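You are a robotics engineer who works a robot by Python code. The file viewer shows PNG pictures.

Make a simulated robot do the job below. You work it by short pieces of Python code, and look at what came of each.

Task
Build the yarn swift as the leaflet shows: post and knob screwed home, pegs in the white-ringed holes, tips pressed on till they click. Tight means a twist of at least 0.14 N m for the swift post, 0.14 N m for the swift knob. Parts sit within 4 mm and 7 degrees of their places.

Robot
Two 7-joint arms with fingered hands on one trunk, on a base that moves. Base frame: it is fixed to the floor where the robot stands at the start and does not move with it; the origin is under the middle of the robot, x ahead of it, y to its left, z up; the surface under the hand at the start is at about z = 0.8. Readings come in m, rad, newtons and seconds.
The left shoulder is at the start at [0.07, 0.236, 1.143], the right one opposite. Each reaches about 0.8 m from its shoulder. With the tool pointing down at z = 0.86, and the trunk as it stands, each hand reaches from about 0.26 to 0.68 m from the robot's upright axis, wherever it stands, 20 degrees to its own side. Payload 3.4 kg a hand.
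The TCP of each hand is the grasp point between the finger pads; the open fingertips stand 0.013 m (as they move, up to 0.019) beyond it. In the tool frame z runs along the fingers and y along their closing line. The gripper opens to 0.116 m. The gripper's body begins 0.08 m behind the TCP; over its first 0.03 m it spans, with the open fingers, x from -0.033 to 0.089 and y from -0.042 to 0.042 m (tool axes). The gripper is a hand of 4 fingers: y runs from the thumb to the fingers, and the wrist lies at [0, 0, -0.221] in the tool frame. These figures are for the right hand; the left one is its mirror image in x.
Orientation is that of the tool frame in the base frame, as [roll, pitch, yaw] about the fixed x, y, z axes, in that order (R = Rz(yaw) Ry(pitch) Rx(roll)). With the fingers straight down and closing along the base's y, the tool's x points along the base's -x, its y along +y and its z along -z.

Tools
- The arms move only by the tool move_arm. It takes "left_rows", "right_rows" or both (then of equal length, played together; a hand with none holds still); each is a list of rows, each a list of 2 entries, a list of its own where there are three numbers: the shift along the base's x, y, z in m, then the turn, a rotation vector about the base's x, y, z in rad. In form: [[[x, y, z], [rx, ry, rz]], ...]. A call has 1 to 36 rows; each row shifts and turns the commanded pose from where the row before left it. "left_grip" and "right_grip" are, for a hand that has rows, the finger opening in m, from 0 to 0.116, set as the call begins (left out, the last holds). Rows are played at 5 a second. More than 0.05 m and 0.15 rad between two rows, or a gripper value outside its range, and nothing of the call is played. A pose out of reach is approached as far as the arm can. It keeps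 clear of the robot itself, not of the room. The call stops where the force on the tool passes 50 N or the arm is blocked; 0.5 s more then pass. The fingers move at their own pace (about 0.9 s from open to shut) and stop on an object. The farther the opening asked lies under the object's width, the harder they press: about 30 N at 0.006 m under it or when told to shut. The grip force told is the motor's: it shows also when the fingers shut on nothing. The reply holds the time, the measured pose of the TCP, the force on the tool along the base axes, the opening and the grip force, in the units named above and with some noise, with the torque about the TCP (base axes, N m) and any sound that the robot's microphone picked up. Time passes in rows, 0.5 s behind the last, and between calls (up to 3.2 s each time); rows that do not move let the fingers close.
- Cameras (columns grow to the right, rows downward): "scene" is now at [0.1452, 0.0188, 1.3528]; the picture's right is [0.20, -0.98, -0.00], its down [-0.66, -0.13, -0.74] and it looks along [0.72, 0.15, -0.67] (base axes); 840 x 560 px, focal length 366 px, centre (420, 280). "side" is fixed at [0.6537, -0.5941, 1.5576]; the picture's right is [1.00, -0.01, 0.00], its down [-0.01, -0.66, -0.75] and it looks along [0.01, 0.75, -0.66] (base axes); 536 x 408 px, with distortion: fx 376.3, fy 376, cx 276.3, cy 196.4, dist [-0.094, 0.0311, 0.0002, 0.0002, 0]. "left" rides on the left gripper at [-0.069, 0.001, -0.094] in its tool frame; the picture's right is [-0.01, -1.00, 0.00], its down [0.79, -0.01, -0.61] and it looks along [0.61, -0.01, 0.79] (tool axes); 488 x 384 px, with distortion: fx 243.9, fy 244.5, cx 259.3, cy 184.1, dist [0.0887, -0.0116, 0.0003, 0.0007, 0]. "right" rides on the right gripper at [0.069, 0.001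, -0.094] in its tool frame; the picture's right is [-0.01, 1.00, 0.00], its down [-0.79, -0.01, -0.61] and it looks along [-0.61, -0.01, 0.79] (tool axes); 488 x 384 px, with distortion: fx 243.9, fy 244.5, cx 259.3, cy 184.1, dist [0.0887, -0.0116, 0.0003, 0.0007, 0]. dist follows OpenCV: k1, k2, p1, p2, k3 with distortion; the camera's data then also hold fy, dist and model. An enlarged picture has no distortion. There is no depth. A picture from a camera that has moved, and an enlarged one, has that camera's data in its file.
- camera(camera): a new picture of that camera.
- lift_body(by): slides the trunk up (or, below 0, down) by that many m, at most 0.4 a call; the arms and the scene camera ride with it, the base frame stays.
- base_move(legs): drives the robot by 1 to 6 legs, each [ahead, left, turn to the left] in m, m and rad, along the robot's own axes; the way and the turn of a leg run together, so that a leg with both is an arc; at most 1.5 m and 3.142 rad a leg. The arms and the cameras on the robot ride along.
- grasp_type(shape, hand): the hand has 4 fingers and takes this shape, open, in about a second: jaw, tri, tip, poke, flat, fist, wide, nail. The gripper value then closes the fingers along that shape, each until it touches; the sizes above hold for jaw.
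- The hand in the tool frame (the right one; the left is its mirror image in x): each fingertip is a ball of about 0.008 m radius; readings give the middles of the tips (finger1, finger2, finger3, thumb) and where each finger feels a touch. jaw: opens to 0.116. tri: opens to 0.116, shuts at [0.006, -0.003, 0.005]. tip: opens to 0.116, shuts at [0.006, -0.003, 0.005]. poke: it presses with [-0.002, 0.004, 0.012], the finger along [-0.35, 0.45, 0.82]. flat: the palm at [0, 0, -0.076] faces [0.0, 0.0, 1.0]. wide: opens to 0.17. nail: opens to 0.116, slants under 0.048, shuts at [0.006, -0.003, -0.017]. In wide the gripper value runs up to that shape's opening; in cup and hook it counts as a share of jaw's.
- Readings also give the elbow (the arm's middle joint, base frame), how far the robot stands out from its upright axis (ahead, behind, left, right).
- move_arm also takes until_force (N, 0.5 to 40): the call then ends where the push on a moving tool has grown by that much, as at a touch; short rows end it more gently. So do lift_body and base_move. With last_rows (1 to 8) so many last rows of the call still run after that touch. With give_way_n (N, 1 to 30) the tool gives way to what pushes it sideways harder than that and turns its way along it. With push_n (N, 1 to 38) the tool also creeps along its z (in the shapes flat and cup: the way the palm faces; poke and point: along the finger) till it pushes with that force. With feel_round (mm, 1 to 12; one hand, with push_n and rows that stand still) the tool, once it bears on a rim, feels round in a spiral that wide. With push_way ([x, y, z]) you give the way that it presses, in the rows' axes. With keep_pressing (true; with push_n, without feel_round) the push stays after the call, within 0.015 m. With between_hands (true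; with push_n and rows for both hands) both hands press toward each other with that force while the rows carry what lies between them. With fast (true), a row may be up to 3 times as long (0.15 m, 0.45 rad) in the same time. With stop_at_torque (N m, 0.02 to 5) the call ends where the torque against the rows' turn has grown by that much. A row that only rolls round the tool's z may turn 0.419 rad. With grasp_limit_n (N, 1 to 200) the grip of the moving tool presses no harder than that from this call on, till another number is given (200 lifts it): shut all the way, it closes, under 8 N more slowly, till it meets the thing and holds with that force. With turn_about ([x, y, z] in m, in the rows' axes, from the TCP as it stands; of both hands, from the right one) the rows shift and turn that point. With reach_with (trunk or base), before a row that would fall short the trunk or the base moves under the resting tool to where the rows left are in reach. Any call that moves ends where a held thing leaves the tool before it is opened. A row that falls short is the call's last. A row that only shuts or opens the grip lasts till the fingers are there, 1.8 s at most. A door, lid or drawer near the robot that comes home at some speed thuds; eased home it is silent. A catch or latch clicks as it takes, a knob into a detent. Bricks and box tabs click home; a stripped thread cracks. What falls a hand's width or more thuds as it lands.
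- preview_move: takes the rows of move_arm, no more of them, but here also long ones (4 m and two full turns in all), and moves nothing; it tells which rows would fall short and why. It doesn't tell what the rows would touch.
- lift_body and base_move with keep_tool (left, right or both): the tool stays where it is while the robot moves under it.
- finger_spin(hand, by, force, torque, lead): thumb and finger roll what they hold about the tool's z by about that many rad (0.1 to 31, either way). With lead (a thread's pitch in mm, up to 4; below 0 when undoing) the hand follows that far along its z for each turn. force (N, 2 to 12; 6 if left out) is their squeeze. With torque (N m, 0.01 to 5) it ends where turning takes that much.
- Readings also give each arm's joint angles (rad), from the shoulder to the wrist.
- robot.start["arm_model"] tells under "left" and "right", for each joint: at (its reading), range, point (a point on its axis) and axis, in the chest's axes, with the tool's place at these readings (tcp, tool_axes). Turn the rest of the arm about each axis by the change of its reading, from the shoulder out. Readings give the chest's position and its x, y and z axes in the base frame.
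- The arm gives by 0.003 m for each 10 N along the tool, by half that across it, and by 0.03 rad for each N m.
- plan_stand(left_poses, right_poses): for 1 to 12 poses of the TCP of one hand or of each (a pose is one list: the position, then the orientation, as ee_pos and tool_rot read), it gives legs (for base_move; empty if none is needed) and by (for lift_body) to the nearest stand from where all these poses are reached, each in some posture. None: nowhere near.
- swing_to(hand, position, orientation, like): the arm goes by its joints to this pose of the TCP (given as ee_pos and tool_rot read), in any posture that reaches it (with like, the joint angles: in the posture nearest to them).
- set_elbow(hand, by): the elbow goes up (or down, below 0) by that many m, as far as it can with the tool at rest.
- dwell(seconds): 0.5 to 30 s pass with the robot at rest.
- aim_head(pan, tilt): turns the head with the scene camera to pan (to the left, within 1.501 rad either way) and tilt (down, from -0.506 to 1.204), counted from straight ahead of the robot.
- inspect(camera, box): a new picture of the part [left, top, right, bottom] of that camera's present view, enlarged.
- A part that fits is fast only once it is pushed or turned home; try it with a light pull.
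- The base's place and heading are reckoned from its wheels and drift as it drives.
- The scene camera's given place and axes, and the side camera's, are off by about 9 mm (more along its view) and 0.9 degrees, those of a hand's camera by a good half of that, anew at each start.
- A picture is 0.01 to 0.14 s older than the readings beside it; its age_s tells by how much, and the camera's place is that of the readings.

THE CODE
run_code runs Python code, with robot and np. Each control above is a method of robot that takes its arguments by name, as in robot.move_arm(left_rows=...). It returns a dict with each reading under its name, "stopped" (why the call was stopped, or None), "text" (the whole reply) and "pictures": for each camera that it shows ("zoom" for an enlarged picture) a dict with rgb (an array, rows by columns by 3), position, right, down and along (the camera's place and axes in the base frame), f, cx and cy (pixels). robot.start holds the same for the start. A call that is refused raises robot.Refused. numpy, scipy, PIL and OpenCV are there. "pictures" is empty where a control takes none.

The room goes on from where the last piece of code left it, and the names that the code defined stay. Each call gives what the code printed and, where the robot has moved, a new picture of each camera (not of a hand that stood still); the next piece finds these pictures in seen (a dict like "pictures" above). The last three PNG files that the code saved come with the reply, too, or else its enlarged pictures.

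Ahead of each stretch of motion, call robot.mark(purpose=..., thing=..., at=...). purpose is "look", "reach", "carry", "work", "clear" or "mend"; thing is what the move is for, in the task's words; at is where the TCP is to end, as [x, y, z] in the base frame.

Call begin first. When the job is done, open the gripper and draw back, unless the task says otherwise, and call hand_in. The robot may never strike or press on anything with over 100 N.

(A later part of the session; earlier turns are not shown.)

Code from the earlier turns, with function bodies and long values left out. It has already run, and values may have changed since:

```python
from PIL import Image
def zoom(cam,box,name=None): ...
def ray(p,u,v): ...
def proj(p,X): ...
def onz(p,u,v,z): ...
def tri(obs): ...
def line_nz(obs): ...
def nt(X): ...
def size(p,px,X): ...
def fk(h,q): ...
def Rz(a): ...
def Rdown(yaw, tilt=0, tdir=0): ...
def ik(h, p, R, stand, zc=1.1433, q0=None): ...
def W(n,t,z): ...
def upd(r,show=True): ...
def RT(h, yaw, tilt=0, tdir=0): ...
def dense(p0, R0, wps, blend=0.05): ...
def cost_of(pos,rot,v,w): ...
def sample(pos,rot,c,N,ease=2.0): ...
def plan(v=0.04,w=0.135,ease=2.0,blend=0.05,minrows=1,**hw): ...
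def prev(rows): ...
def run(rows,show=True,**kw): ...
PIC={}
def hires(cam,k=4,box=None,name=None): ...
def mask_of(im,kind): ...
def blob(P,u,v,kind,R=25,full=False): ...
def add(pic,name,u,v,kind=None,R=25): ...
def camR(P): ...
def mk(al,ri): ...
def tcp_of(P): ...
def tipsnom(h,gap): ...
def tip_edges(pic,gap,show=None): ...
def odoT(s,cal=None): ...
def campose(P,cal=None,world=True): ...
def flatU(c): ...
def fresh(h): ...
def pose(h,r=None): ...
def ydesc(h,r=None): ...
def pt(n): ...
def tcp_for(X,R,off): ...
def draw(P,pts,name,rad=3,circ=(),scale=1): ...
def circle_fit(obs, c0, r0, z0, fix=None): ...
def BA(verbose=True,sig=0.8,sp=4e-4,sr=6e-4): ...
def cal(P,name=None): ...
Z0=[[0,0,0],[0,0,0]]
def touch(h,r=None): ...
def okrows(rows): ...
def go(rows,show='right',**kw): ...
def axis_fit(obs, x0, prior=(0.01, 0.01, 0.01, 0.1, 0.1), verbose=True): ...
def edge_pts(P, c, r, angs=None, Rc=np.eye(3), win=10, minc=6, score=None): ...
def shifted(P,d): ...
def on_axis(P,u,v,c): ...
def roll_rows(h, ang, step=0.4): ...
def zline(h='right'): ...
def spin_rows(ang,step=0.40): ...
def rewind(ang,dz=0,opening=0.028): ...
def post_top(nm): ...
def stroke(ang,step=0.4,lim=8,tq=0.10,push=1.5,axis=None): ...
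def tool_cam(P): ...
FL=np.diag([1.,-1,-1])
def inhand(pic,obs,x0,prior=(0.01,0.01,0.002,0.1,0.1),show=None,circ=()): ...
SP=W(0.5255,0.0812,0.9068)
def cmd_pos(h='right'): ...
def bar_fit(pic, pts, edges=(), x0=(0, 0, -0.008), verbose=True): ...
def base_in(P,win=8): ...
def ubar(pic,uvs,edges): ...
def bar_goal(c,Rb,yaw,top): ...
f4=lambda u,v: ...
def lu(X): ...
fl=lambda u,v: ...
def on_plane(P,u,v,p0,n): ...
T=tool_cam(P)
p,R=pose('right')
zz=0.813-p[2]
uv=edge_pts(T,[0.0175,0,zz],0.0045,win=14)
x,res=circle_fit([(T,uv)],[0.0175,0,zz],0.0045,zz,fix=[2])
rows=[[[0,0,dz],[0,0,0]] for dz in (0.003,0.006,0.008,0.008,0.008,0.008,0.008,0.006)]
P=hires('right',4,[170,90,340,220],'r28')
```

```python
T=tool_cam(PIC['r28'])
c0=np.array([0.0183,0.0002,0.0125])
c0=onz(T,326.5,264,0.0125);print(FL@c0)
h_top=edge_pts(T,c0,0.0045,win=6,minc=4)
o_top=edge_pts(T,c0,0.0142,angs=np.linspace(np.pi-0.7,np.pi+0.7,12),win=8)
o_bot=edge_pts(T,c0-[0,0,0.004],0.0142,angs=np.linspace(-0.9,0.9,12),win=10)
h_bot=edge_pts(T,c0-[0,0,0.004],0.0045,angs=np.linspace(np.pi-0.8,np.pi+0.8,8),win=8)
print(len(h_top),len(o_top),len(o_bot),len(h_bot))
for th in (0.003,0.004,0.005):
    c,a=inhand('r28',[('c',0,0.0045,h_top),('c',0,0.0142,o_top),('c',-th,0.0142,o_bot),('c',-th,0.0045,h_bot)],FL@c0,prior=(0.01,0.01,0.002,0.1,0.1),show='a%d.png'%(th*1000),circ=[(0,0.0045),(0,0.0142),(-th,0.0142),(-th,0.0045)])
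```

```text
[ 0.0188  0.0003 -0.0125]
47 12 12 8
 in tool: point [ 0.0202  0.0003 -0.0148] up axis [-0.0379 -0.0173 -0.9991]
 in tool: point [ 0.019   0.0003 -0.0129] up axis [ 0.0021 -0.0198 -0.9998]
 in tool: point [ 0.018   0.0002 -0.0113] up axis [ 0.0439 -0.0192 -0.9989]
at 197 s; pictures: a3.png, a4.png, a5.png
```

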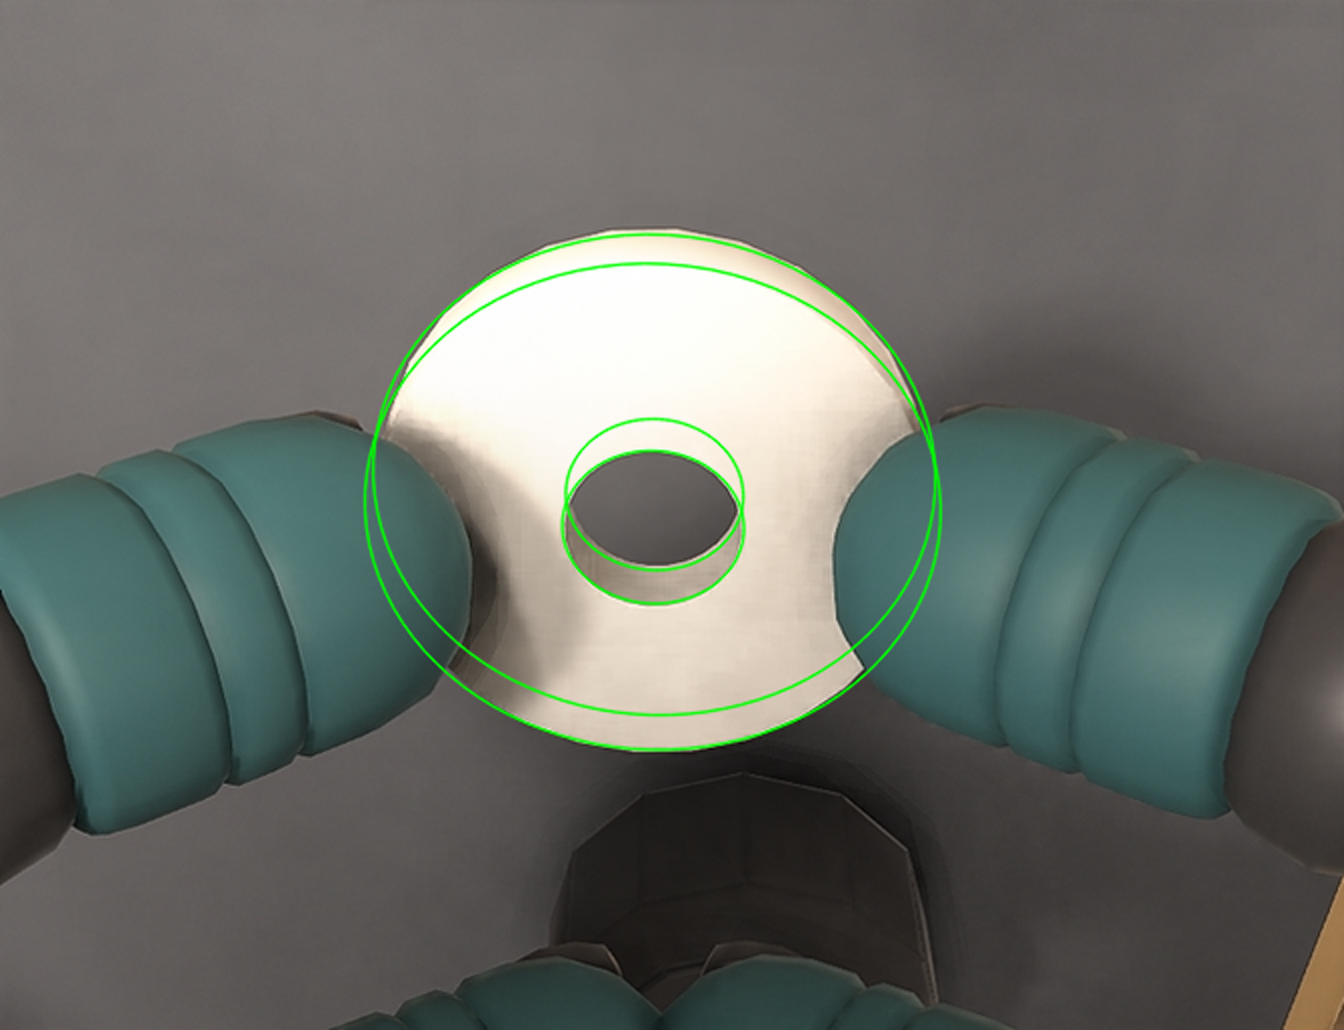

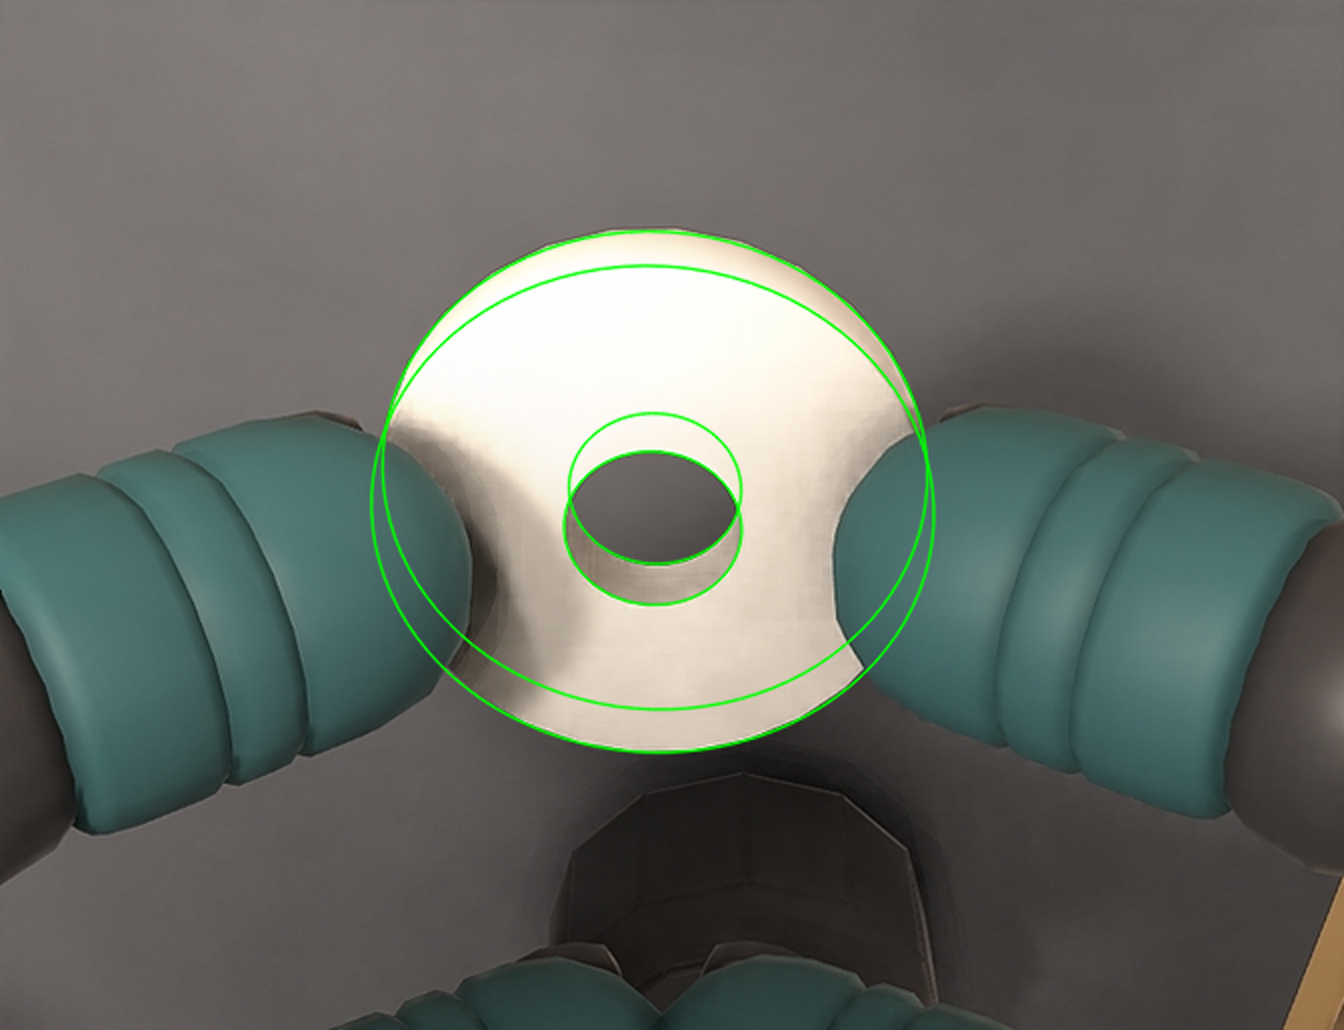

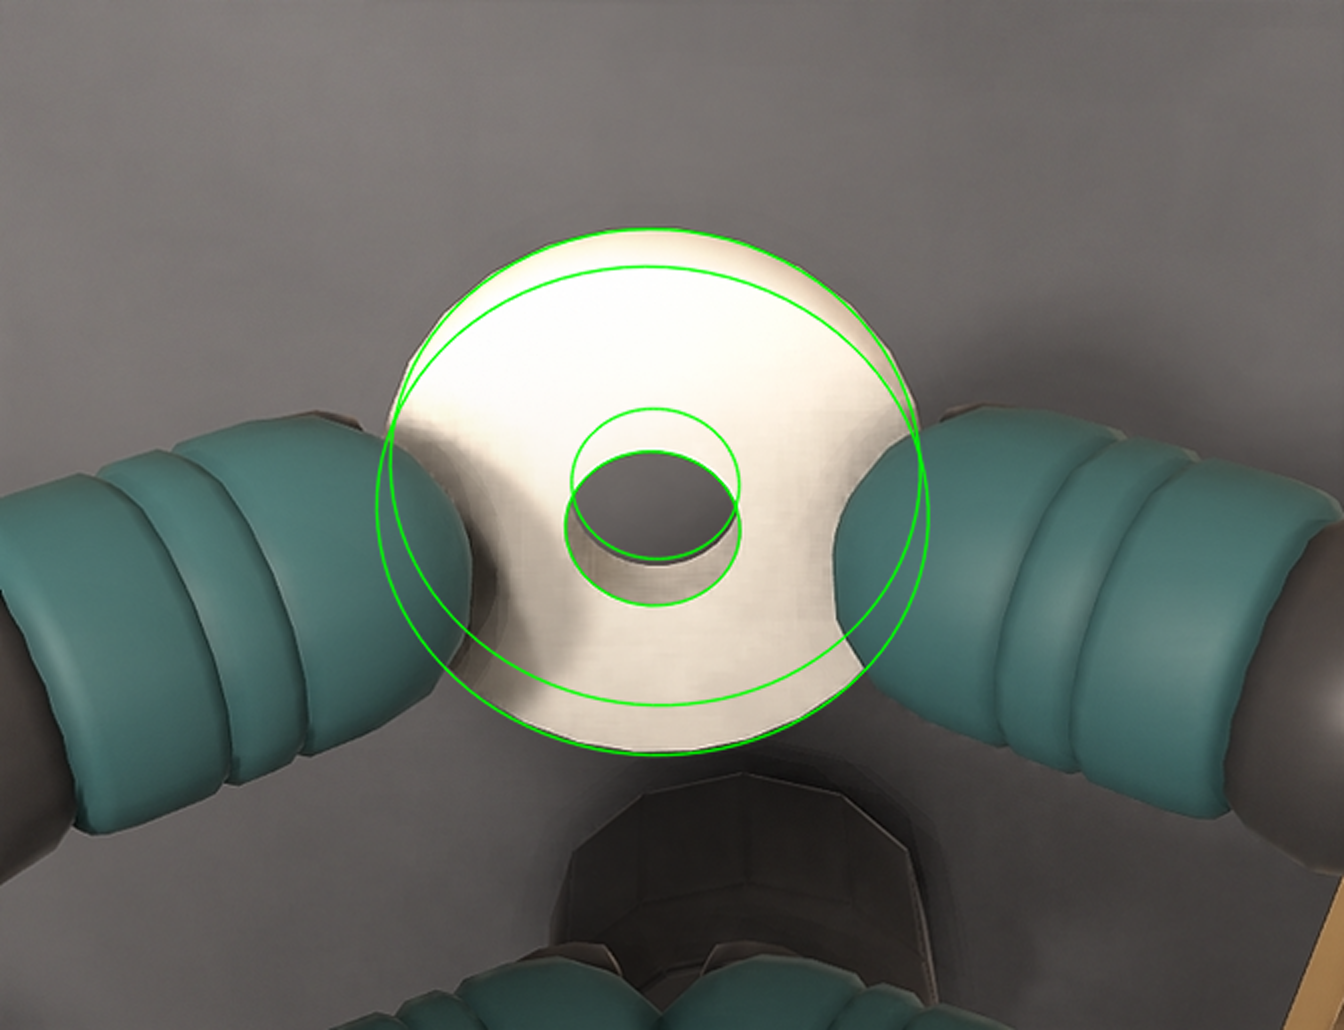

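```python
offW=np.array([0.019,0.0003,-0.0089])
RS=RT('right',5.7)
ph=tcp_for(W(SP[0],SP[1],0.9068+0.005),RS,offW)
p,R=pose('right')
robot.mark(purpose='carry',thing='second washer',at=[float(ph[0]),float(ph[1]),0.885])
rows=plan(v=0.035,w=0.11,right=[(W(0.755,-0.16,0.925),RT('right',4.95),0.04),(ph+[0,0,0.028]+W(0.01,-0.012,0),RS,0.02),(ph,RS)])
go(rows);touch('right')
P=hires('right',4,[170,90,340,260],'r29');Image.fromarray(P['rgb']).save('a.png')
P=hires('left',6,[215,170,305,240],'l29');Image.fromarray(P['rgb']).save('b.png')
```

```text
rows 20
t 198.5 stopped: stopped in row 8 (right hand): the held thing left the tool; the commanded pose is now the measured one
  >> right joints allow a turn about the tool's z of: [5.411, -0.524] | heard: thud | stopped in row 8 (right hand): the held thing left the tool; the commanded pose is now the measured one
  right ntz [ 0.7074 -0.0894  0.9269] ytilt [-1.207  0.    -0.007] F [0.6, 0.0, 0.1] M [0.02, 0.07, 0.01] gap 0.0011 grip 0.0 q [ 1.41  0.94 -1.35  1.59 -1.67  1.67 -2.45]
  tips [[0.0189, 0.0104, -0.0171], [-0.0191, 0.006, -0.0158], [-0.0195, -0.0074, -0.0163], [0.0197, -0.0097, -0.0186]] | []
at 199 s; pictures: scene, right, side, a.png, b.png
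```

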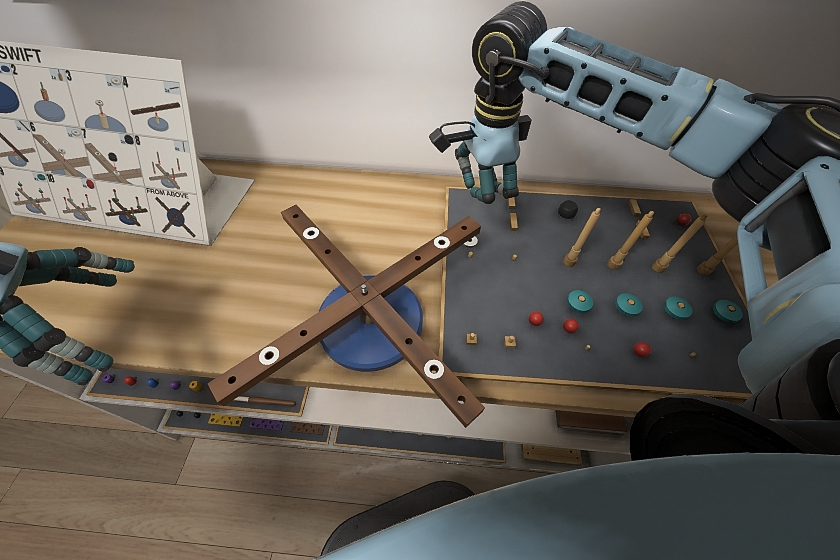

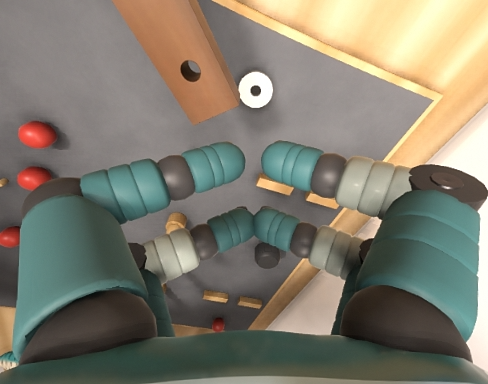

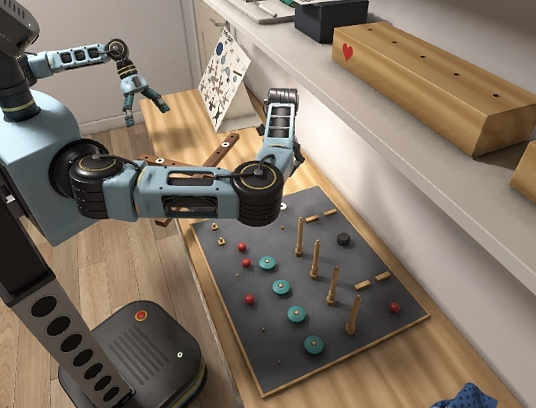

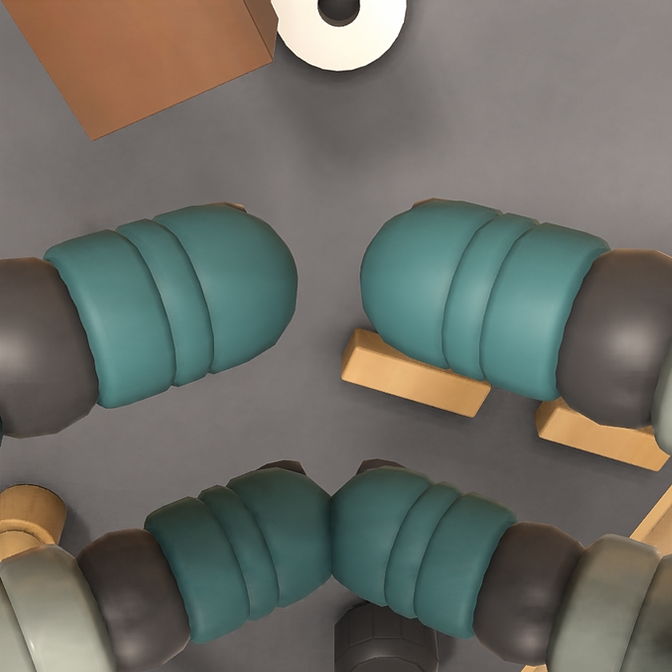

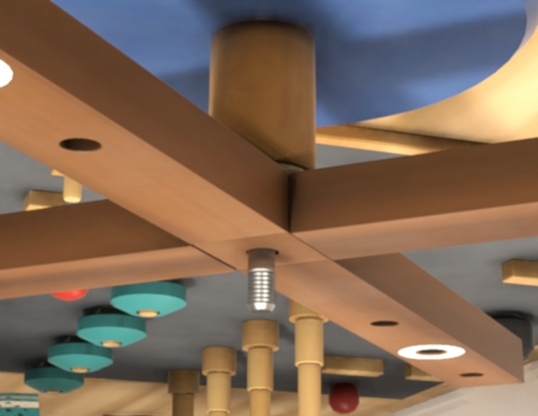

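```python
P=hires('right',3,[90,0,450,240],'r30');P=cal('r30')
b=blob(P,(256-90)*3,90*3,'white',90);print(b)
Image.fromarray(P['rgb']).save('a.png')
S=hires('scene',4,[420,180,580,290],'h30');Image.fromarray(S['rgb']).save('b.png')
for nm,uv in (('r26',(394.5,395)),('r27',(393.5,400)),('r28',(326.5,264))):
    print(nm,FL@onz(tool_cam(PIC[nm]),*uv,0.0125))
print(nt(pose('right')[0]))
```

```text
[484.3017 257.0837]
r26 [ 0.0191  0.001  -0.0125]
r27 [ 0.0183  0.0009 -0.0125]
r28 [ 0.0188  0.0003 -0.0125]
[ 0.7072 -0.0885  0.9274]
at 199 s; pictures: a.png, b.png
```

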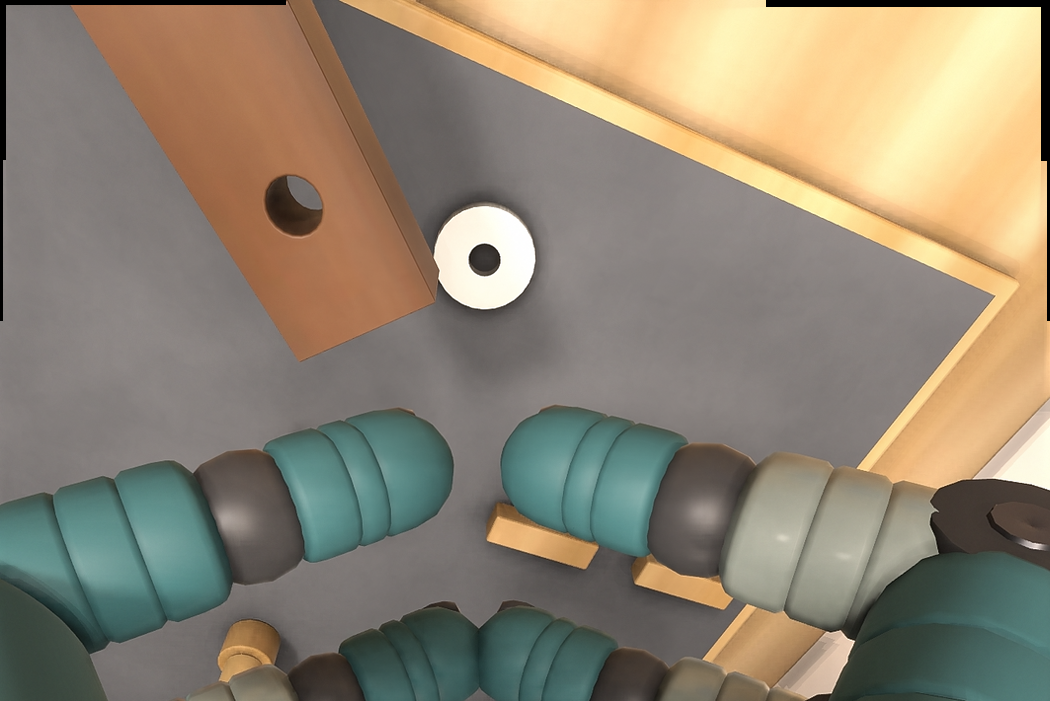

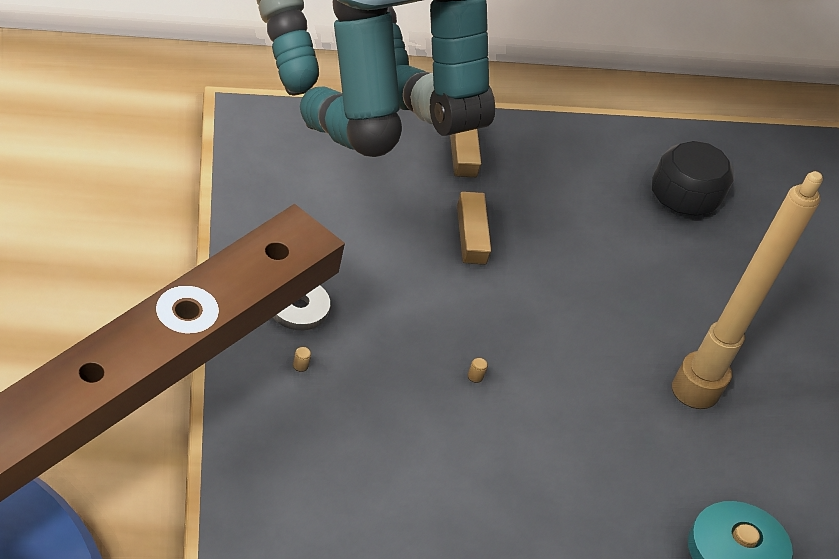

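```python
P=cal('r30');S=cal('h30')
Xw=onz(P,484.5,259.5,0.813);print('washer',nt(Xw))
for uv in ((300,361),(435,302),(294,205)): print('arm',nt(onz(P,*uv,0.8897)))
for uv in ((295,205),(344,243),(277,251),(187,309)): print('arm S',nt(onz(S,*uv,0.8897)))
for uv in ((460,192),(486,192),(464,250),(490,251)): print('blk S',nt(onz(S,*uv,0.819)),nt(onz(S,*uv,0.817)))
for uv in ((302,368),(477,378)): print('pin',nt(onz(S,*uv,0.808)))
P2=cal('r28');P3=cal('r25');P4=cal('r24')
Image.fromarray(PIC['r25']['rgb']).save('a.png')
for uv in ((1,124),(383,160),(389,37)): print('blk r25',nt(onz(P3,*uv,0.817)))
for uv in ((128,57),(476,96)): print('blk r24',nt(onz(P4,*uv,0.817)))
print(tri([(P3,383,160),(P4,476,96)]),nt(tri([(P3,383,160),(P4,476,96)])[0]))
S2=hires('scene',5,[450,315,530,360],'h31');Image.fromarray(S2['rgb']).save('b.png')
```

```text
washer [ 0.7068 -0.083   0.813 ]
arm [ 0.6711 -0.0914  0.8897]
arm [ 0.6925 -0.0711  0.8897]
arm [ 0.6646 -0.0632  0.8897]
arm S [ 0.6916 -0.0715  0.8897]
arm S [ 0.671  -0.0915  0.8897]
arm S [ 0.6645 -0.0636  0.8897]
arm S [ 0.6304 -0.0273  0.8897]
blk S [ 0.7778 -0.1631  0.819 ] [ 0.7799 -0.1637  0.817 ]
blk S [ 0.7787 -0.176   0.819 ] [ 0.7808 -0.1767  0.817 ]
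blk S [ 0.7386 -0.1618  0.819 ] [ 0.7405 -0.1624  0.817 ]
blk S [ 0.7388 -0.1743  0.819 ] [ 0.7407 -0.1749  0.817 ]
pin [ 0.6695 -0.0842  0.808 ]
pin [ 0.6691 -0.1643  0.808 ]
blk r25 [ 0.738  -0.1756  0.817 ]
blk r25 [ 0.7801 -0.1756  0.817 ]
blk r25 [ 0.7798 -0.1635  0.817 ]
blk r24 [ 0.7395 -0.1742  0.817 ]
blk r24 [ 0.7797 -0.1746  0.817 ]
(array([0.7845, 0.1507, 0.828 ]), [0.0001964472679398008, 0.00019644726793973606]) [ 0.7799 -0.1729  0.828 ]
at 199 s; pictures: a.png, b.png
```

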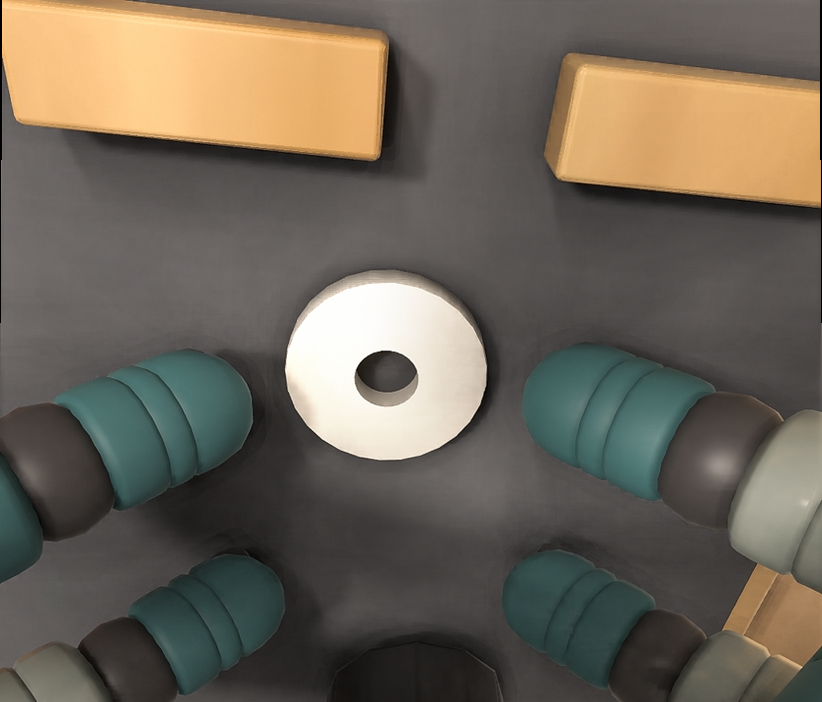

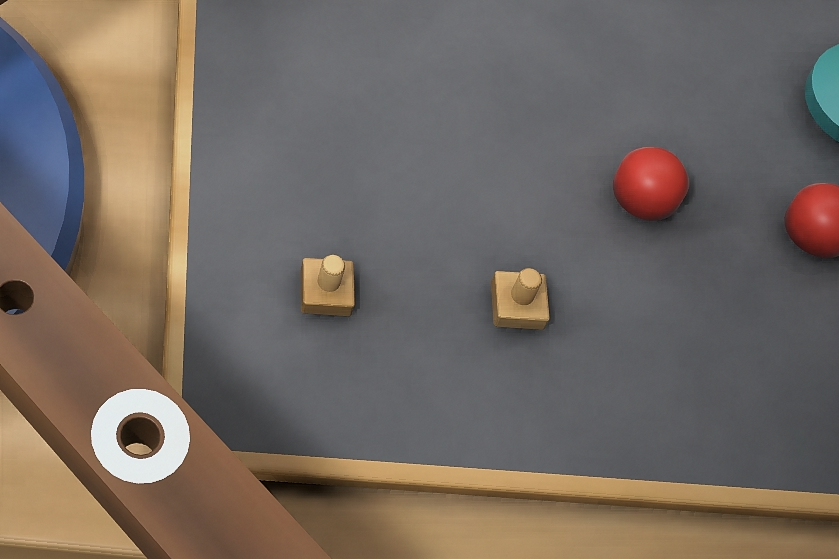

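```python
RW=RT('right',2.33)
Xw=W(0.7068,-0.0830,0.807)
pg=tcp_for(Xw,RW,[-0.019,0,0])
ox=RW[:,0]
robot.mark(purpose='mend',thing='second washer',at=[float(pg[0]),float(pg[1]),0.801])
p1=pg+ox*0.010;p1[2]=0.905
p2=pg+ox*0.003;p2[2]=0.822
rows=plan(v=0.022,w=0.28,right=[(p1+[0,0,0.012],RT('right',3.6),0.001),(p1,RW,0.015),(p2,RW)])
print(np.round([[*np.array(r[0]),*r[1]] for r in rows['right_rows']],3))
try:
    go(rows,right_grip=0.038)
except robot.Refused as e:
    print('refused',e)
    go(rows,right_grip=0.038,fast=True)
touch('right')
P=hires('right',3,[120,90,400,330],'r32');Image.fromarray(P['rgb']).save('a.png')
```

```text
[[ 0.001 -0.    -0.     0.     0.    -0.068]
 [ 0.003 -0.001 -0.001  0.001  0.    -0.205]
 [ 0.004 -0.001 -0.002  0.002  0.    -0.273]
 [ 0.004 -0.001 -0.002  0.002  0.    -0.273]
 [ 0.004 -0.001 -0.002  0.002  0.    -0.273]
 [ 0.004 -0.001 -0.002  0.002  0.    -0.273]
 [ 0.002 -0.    -0.002  0.001  0.    -0.273]
 [ 0.     0.    -0.003  0.     0.    -0.273]
 [-0.     0.    -0.002  0.     0.    -0.273]
 [-0.     0.    -0.002  0.     0.    -0.273]
 [-0.     0.    -0.002  0.     0.    -0.273]
 [-0.001  0.001 -0.021  0.     0.    -0.01 ]
 [-0.002  0.001 -0.021  0.     0.     0.   ]
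 [-0.002  0.001 -0.021  0.     0.     0.   ]
 [-0.001  0.001 -0.016  0.     0.     0.   ]
 [-0.     0.    -0.005  0.     0.     0.   ]]
rows 16
refused row 2 steps farther than a row can; nothing moved
rows 16
t 202.2 stopped: None
  >> right joints allow a turn about the tool's z of: [2.793, -3.142]
  right ntz [ 0.7212 -0.0998  0.8211] ytilt [ 2.332 -0.004  0.002] F [0.2, -0.6, -0.3] M [0.0, 0.02, -0.01] gap 0.0377 grip 0.1 q [ 1.18  0.9  -1.33  1.45 -1.8   1.47  0.19]
  tips [[0.0195, 0.026, -0.0155], [-0.0189, 0.0262, -0.016], [-0.0191, -0.0262, -0.0159], [0.0191, -0.0259, -0.0157]] | []
at 202 s; pictures: scene, right, side, a.png
```

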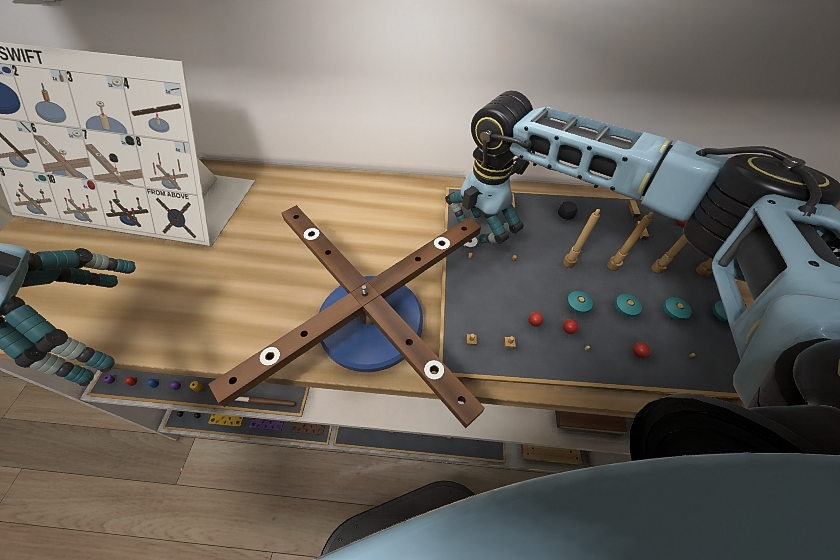

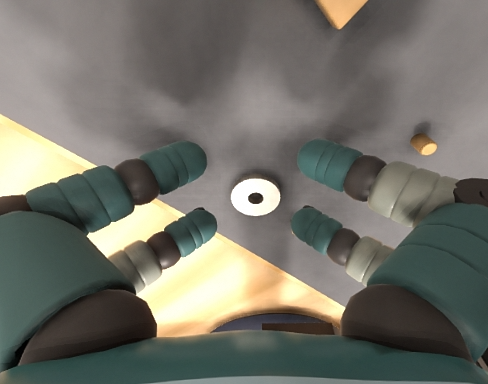

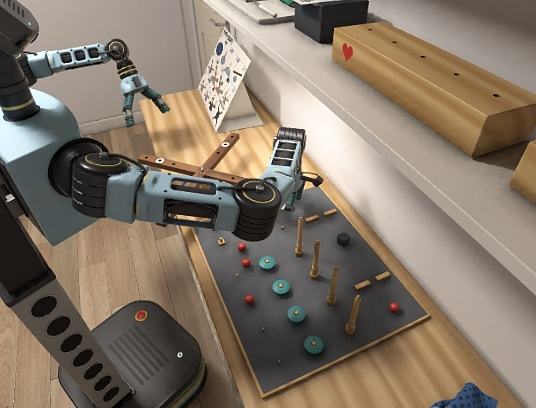

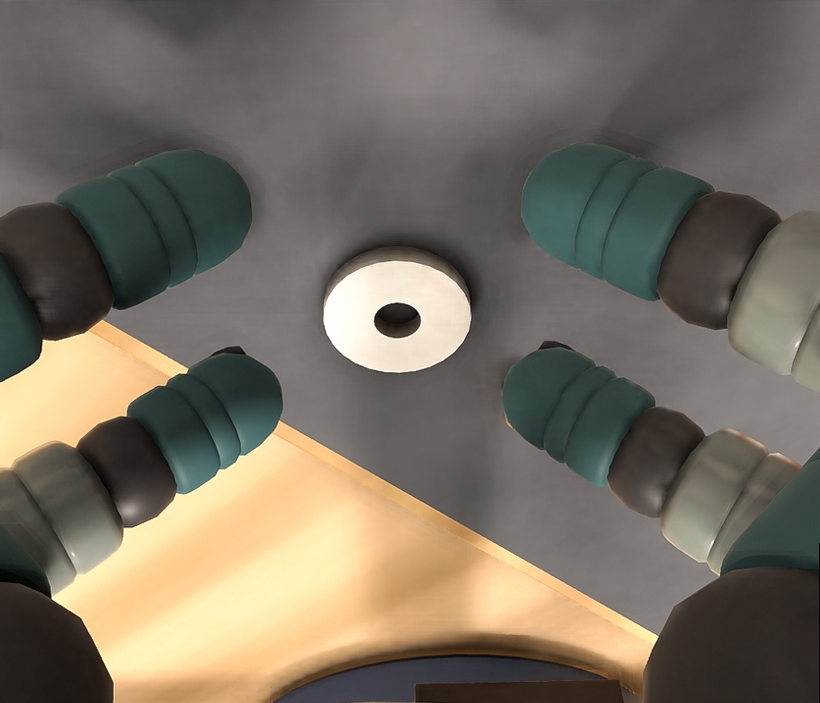

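```python
def washer_in_tool(name,x0,zz):
    T=tool_cam(PIC[name]);c=np.array([x0[0],-x0[1],zz])
    for k in range(2):
        uv=edge_pts(T,c,0.0045,win=7 if k==0 else 4);x,res=circle_fit([(T,uv)],c,0.0045,zz,fix=[2]);c=x[:3]
    uv=edge_pts(T,c,0.0142,angs=np.linspace(np.pi-1.5,np.pi+1.5,24),win=5);x2,res2=circle_fit([(T,uv)],c,0.0142,zz,fix=[2])
    print(' hole',FL@c,round(x[3],4),res,'rim',FL@x2[:3],round(x2[3],4),res2);return FL@c
p,R=pose('right');print(nt(p))
zz=0.8130-p[2]
c=onz(tool_cam(PIC['r32']),397.5,320,zz);off=washer_in_tool('r32',FL@c,zz)
d=R@np.array([off[0]+0.019,off[1],0]);print(nt(d))
d[2]=0.8055-p[2]
rows=[[list(d*s),[0,0,0]] for s in (0.3,0.45,0.25)]
go({'right_rows':rows+[Z0]});touch('right')
P=hires('right',3,[120,90,400,330],'r33');Image.fromarray(P['rgb']).save('a.png')
p,R=pose('right');print(nt(p));zz=0.8130-p[2]
off=washer_in_tool('r33',[-0.019,0],zz)
```

```text
[ 0.7218 -0.0991  0.8223]
 hole [-0.0222  0.0007  0.0093] 0.0045 0.12 rim [-0.0219  0.0007  0.0093] 0.0142 0.11
[-0.0027  0.0018  0.    ]
rows 4
t 203.3 stopped: None
  >> right joints allow a turn about the tool's z of: [2.793, -3.142]
  right ntz [ 0.7211 -0.0977  0.8049] ytilt [ 2.332 -0.004  0.002] F [-0.1, 0.0, 0.0] M [-0.01, -0.01, -0.07] gap 0.0377 grip 0.0 q [ 1.15  0.88 -1.34  1.43 -1.82  1.44  0.19]
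  tips [[0.0195, 0.026, -0.0155], [-0.0189, 0.0262, -0.016], [-0.0191, -0.0262, -0.0159], [0.0191, -0.0259, -0.0157]] | []
[ 0.72   -0.0975  0.8045]
 hole [-0.0196  0.0006 -0.0085] 0.0045 0.11 rim [-0.0194  0.0006 -0.0085] 0.0142 0.1
at 203 s; pictures: scene, right, side, a.png
```

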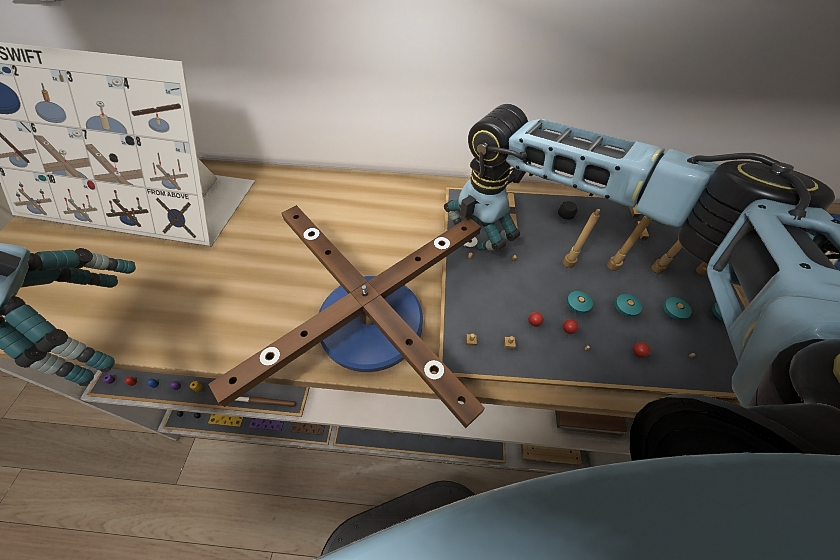

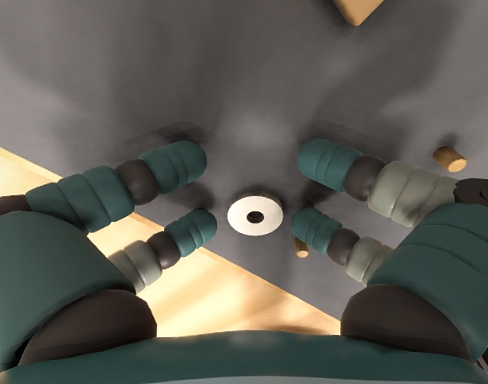

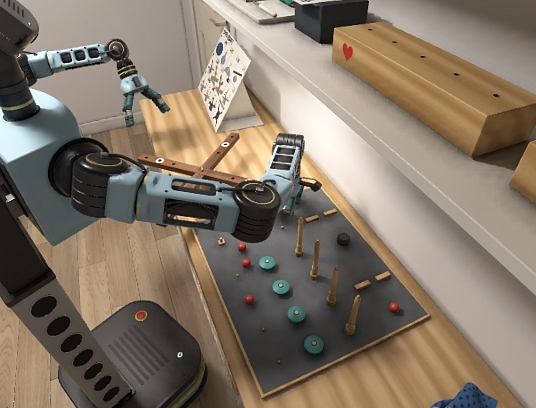

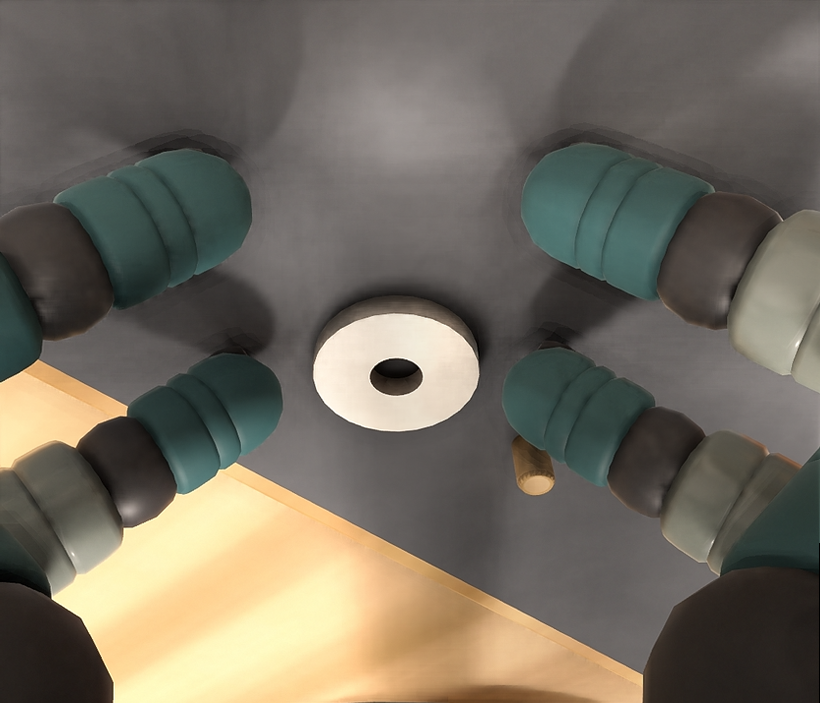

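```python
RB=RT('right',np.pi/2)
Xb=W(0.760,-0.1692,0.8205)
pb=tcp_for(Xb,RB,[-0.019,0,-0.009])
print(nt(pb))
r=run({'right_rows':[[[0,0,-0.0012],[0,0,0]]]*2+[Z0]*2},'right',push_n=3);touch('right')
r=run({'right_rows':[Z0]*5},'right',right_grip=0.0,grasp_limit_n=5,push_n=3);touch('right')
tp=np.array(r['right_fingertips'])
if tp[1,1]-tp[2,1]>0.028:
    p,R=pose('right')
    robot.mark(purpose='mend',thing='second washer',at=[float(v) for v in pb])
    p1=p+[0,0,0.022]+R[:,0]*0.004;p2=pb+[0,0,0.012]
    rows=plan(v=0.02,w=0.13,right=[(p1,R,0.012),(p2,RB,0.008),(pb,RB)])
    r=go(rows);touch('right')
P=hires('right',3,[120,90,400,330],'r34');Image.fromarray(P['rgb']).save('a.png')
```

```text
[ 0.76   -0.1882  0.8115]
t 204.3 stopped: None
  >> right joints allow a turn about the tool's z of: [2.793, -3.142]
  right ntz [ 0.7207 -0.0974  0.802 ] ytilt [ 2.332 -0.002  0.001] F [0.5, 1.0, 4.9] M [0.03, -0.05, 0.01] gap 0.0372 grip 0.1 q [ 1.14  0.88 -1.34  1.43 -1.82  1.42  0.19]
  tips [[0.0189, 0.0267, -0.0176], [-0.0189, 0.0262, -0.016], [-0.0191, -0.0262, -0.0159], [0.0191, -0.0259, -0.0157]] | ['right_mean force: [0.22, 0.66, 3.81]', 'right_touch: [[0.0208, 0.0253, -0.0065], [-0.0173, 0.0252, -0.0075], [-0.017, -0.0253, -0.0065], [0.0195, -0.0254, -0.0073]]']
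t 206.0 stopped: None
  >> right joints allow a turn about the tool's z of: [2.793, -3.142]
  right ntz [ 0.7201 -0.0981  0.7998] ytilt [ 2.332 -0.004  0.002] F [0.6, -1.3, 2.3] M [0.0, -0.02, -0.02] gap 0.0046 grip 4.6 q [ 1.14  0.88 -1.34  1.43 -1.82  1.43  0.19]
  tips [[0.0192, 0.0072, -0.017], [-0.0189, 0.0204, -0.0169], [-0.0182, -0.0202, -0.017], [0.0193, -0.0059, -0.0173]] | ['right_mean force: [0.14, -0.15, 1.66]', 'right_touch: [-, [-0.0201, 0.0146, -0.0125], [-0.0212, -0.0136, -0.0134], -]']
rows 10
t 206.7 stopped: stopped in row 2 (right hand): the held thing left the tool; the commanded pose is now the measured one
  >> right joints allow a turn about the tool's z of: [2.793, -3.142] | stopped in row 2 (right hand): the held thing left the tool; the commanded pose is now the measured one
  right ntz [ 0.7195 -0.0979  0.8001] ytilt [ 2.332 -0.004  0.002] F [-1.2, -0.4, 3.0] M [0.01, 0.03, 0.0] gap 0.0047 grip 5.3 q [ 1.14  0.88 -1.34  1.43 -1.82  1.43  0.19]
  tips [[0.0189, 0.0072, -0.0184], [-0.0191, 0.0169, -0.0188], [-0.0195, -0.0163, -0.0178], [0.0194, -0.0045, -0.0176]] | ['right_touch: [-, [-0.0199, 0.0145, -0.0097], [-0.0199, -0.0138, -0.0108], -]']
at 207 s; pictures: scene, right, side, a.png
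```

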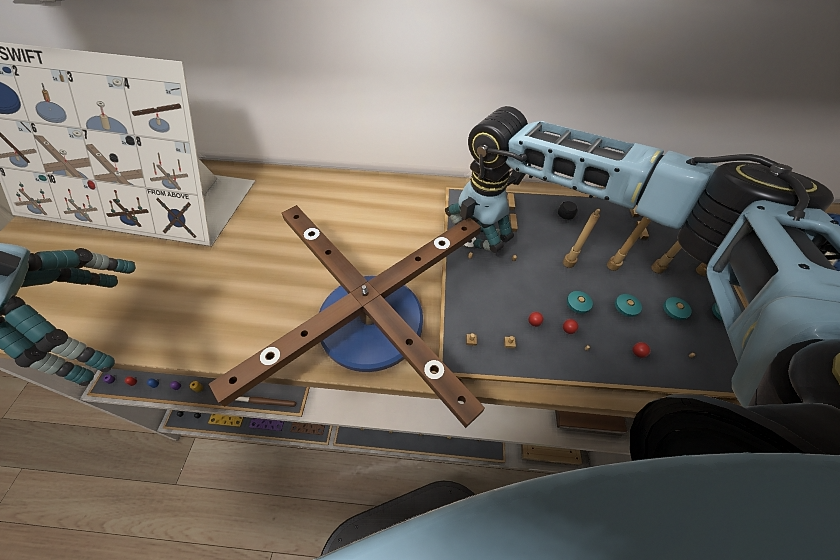

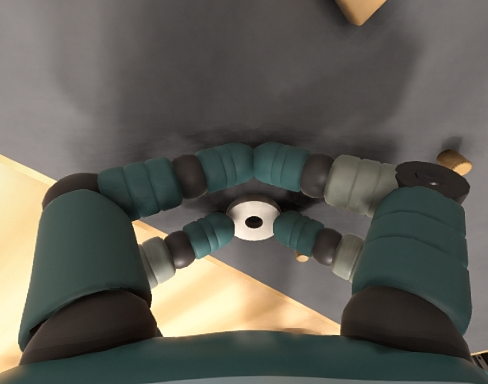

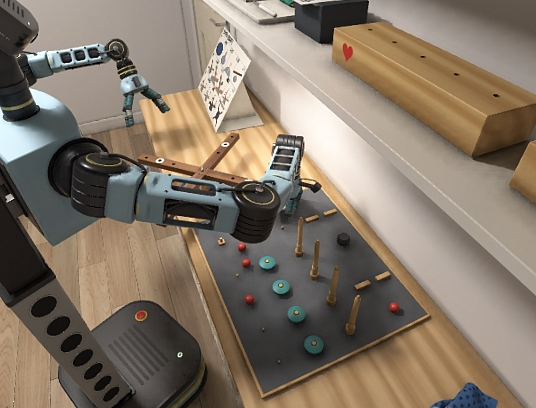

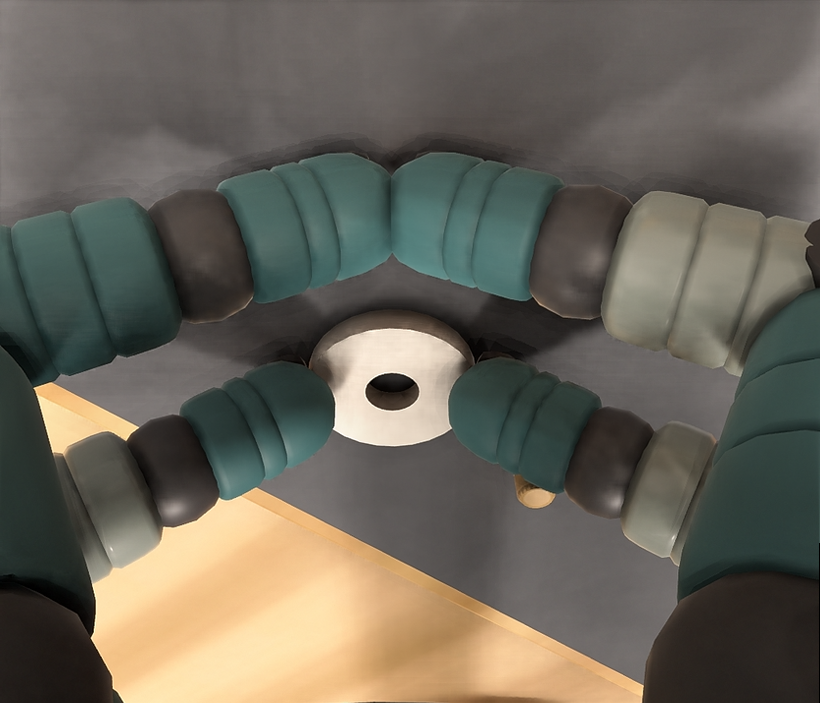

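```python
p,R=pose('right')
p1=p+[0,0,0.024]+R[:,0]*0.004;p2=pb+[0,0,0.012]
rows=plan(v=0.02,w=0.13,right=[(p1,R,0.012),(p2,RB,0.008),(pb,RB)])
r=go(rows);touch('right')
P=hires('right',3,[120,90,400,330],'r35');Image.fromarray(P['rgb']).save('a.png')
```

```text
rows 10
t 209.2 stopped: None
  >> right joints allow a turn about the tool's z of: [2.269, -3.665]
  right ntz [ 0.759  -0.1868  0.8114] ytilt [1.571 0.002 0.003] F [-0.1, 0.3, 2.8] M [0.1, 0.05, -0.02] gap 0.0045 grip 5.2 q [ 1.12  1.01 -1.26  1.31 -1.78  1.42  0.7 ]
  tips [[0.0189, 0.0072, -0.0184], [-0.0191, 0.0169, -0.0188], [-0.0195, -0.0163, -0.0178], [0.0194, -0.0045, -0.0176]] | ['right_touch: [-, [-0.0202, 0.0141, -0.0102], [-0.0209, -0.0148, -0.0107], -]']
at 209 s; pictures: scene, right, side, a.png
```

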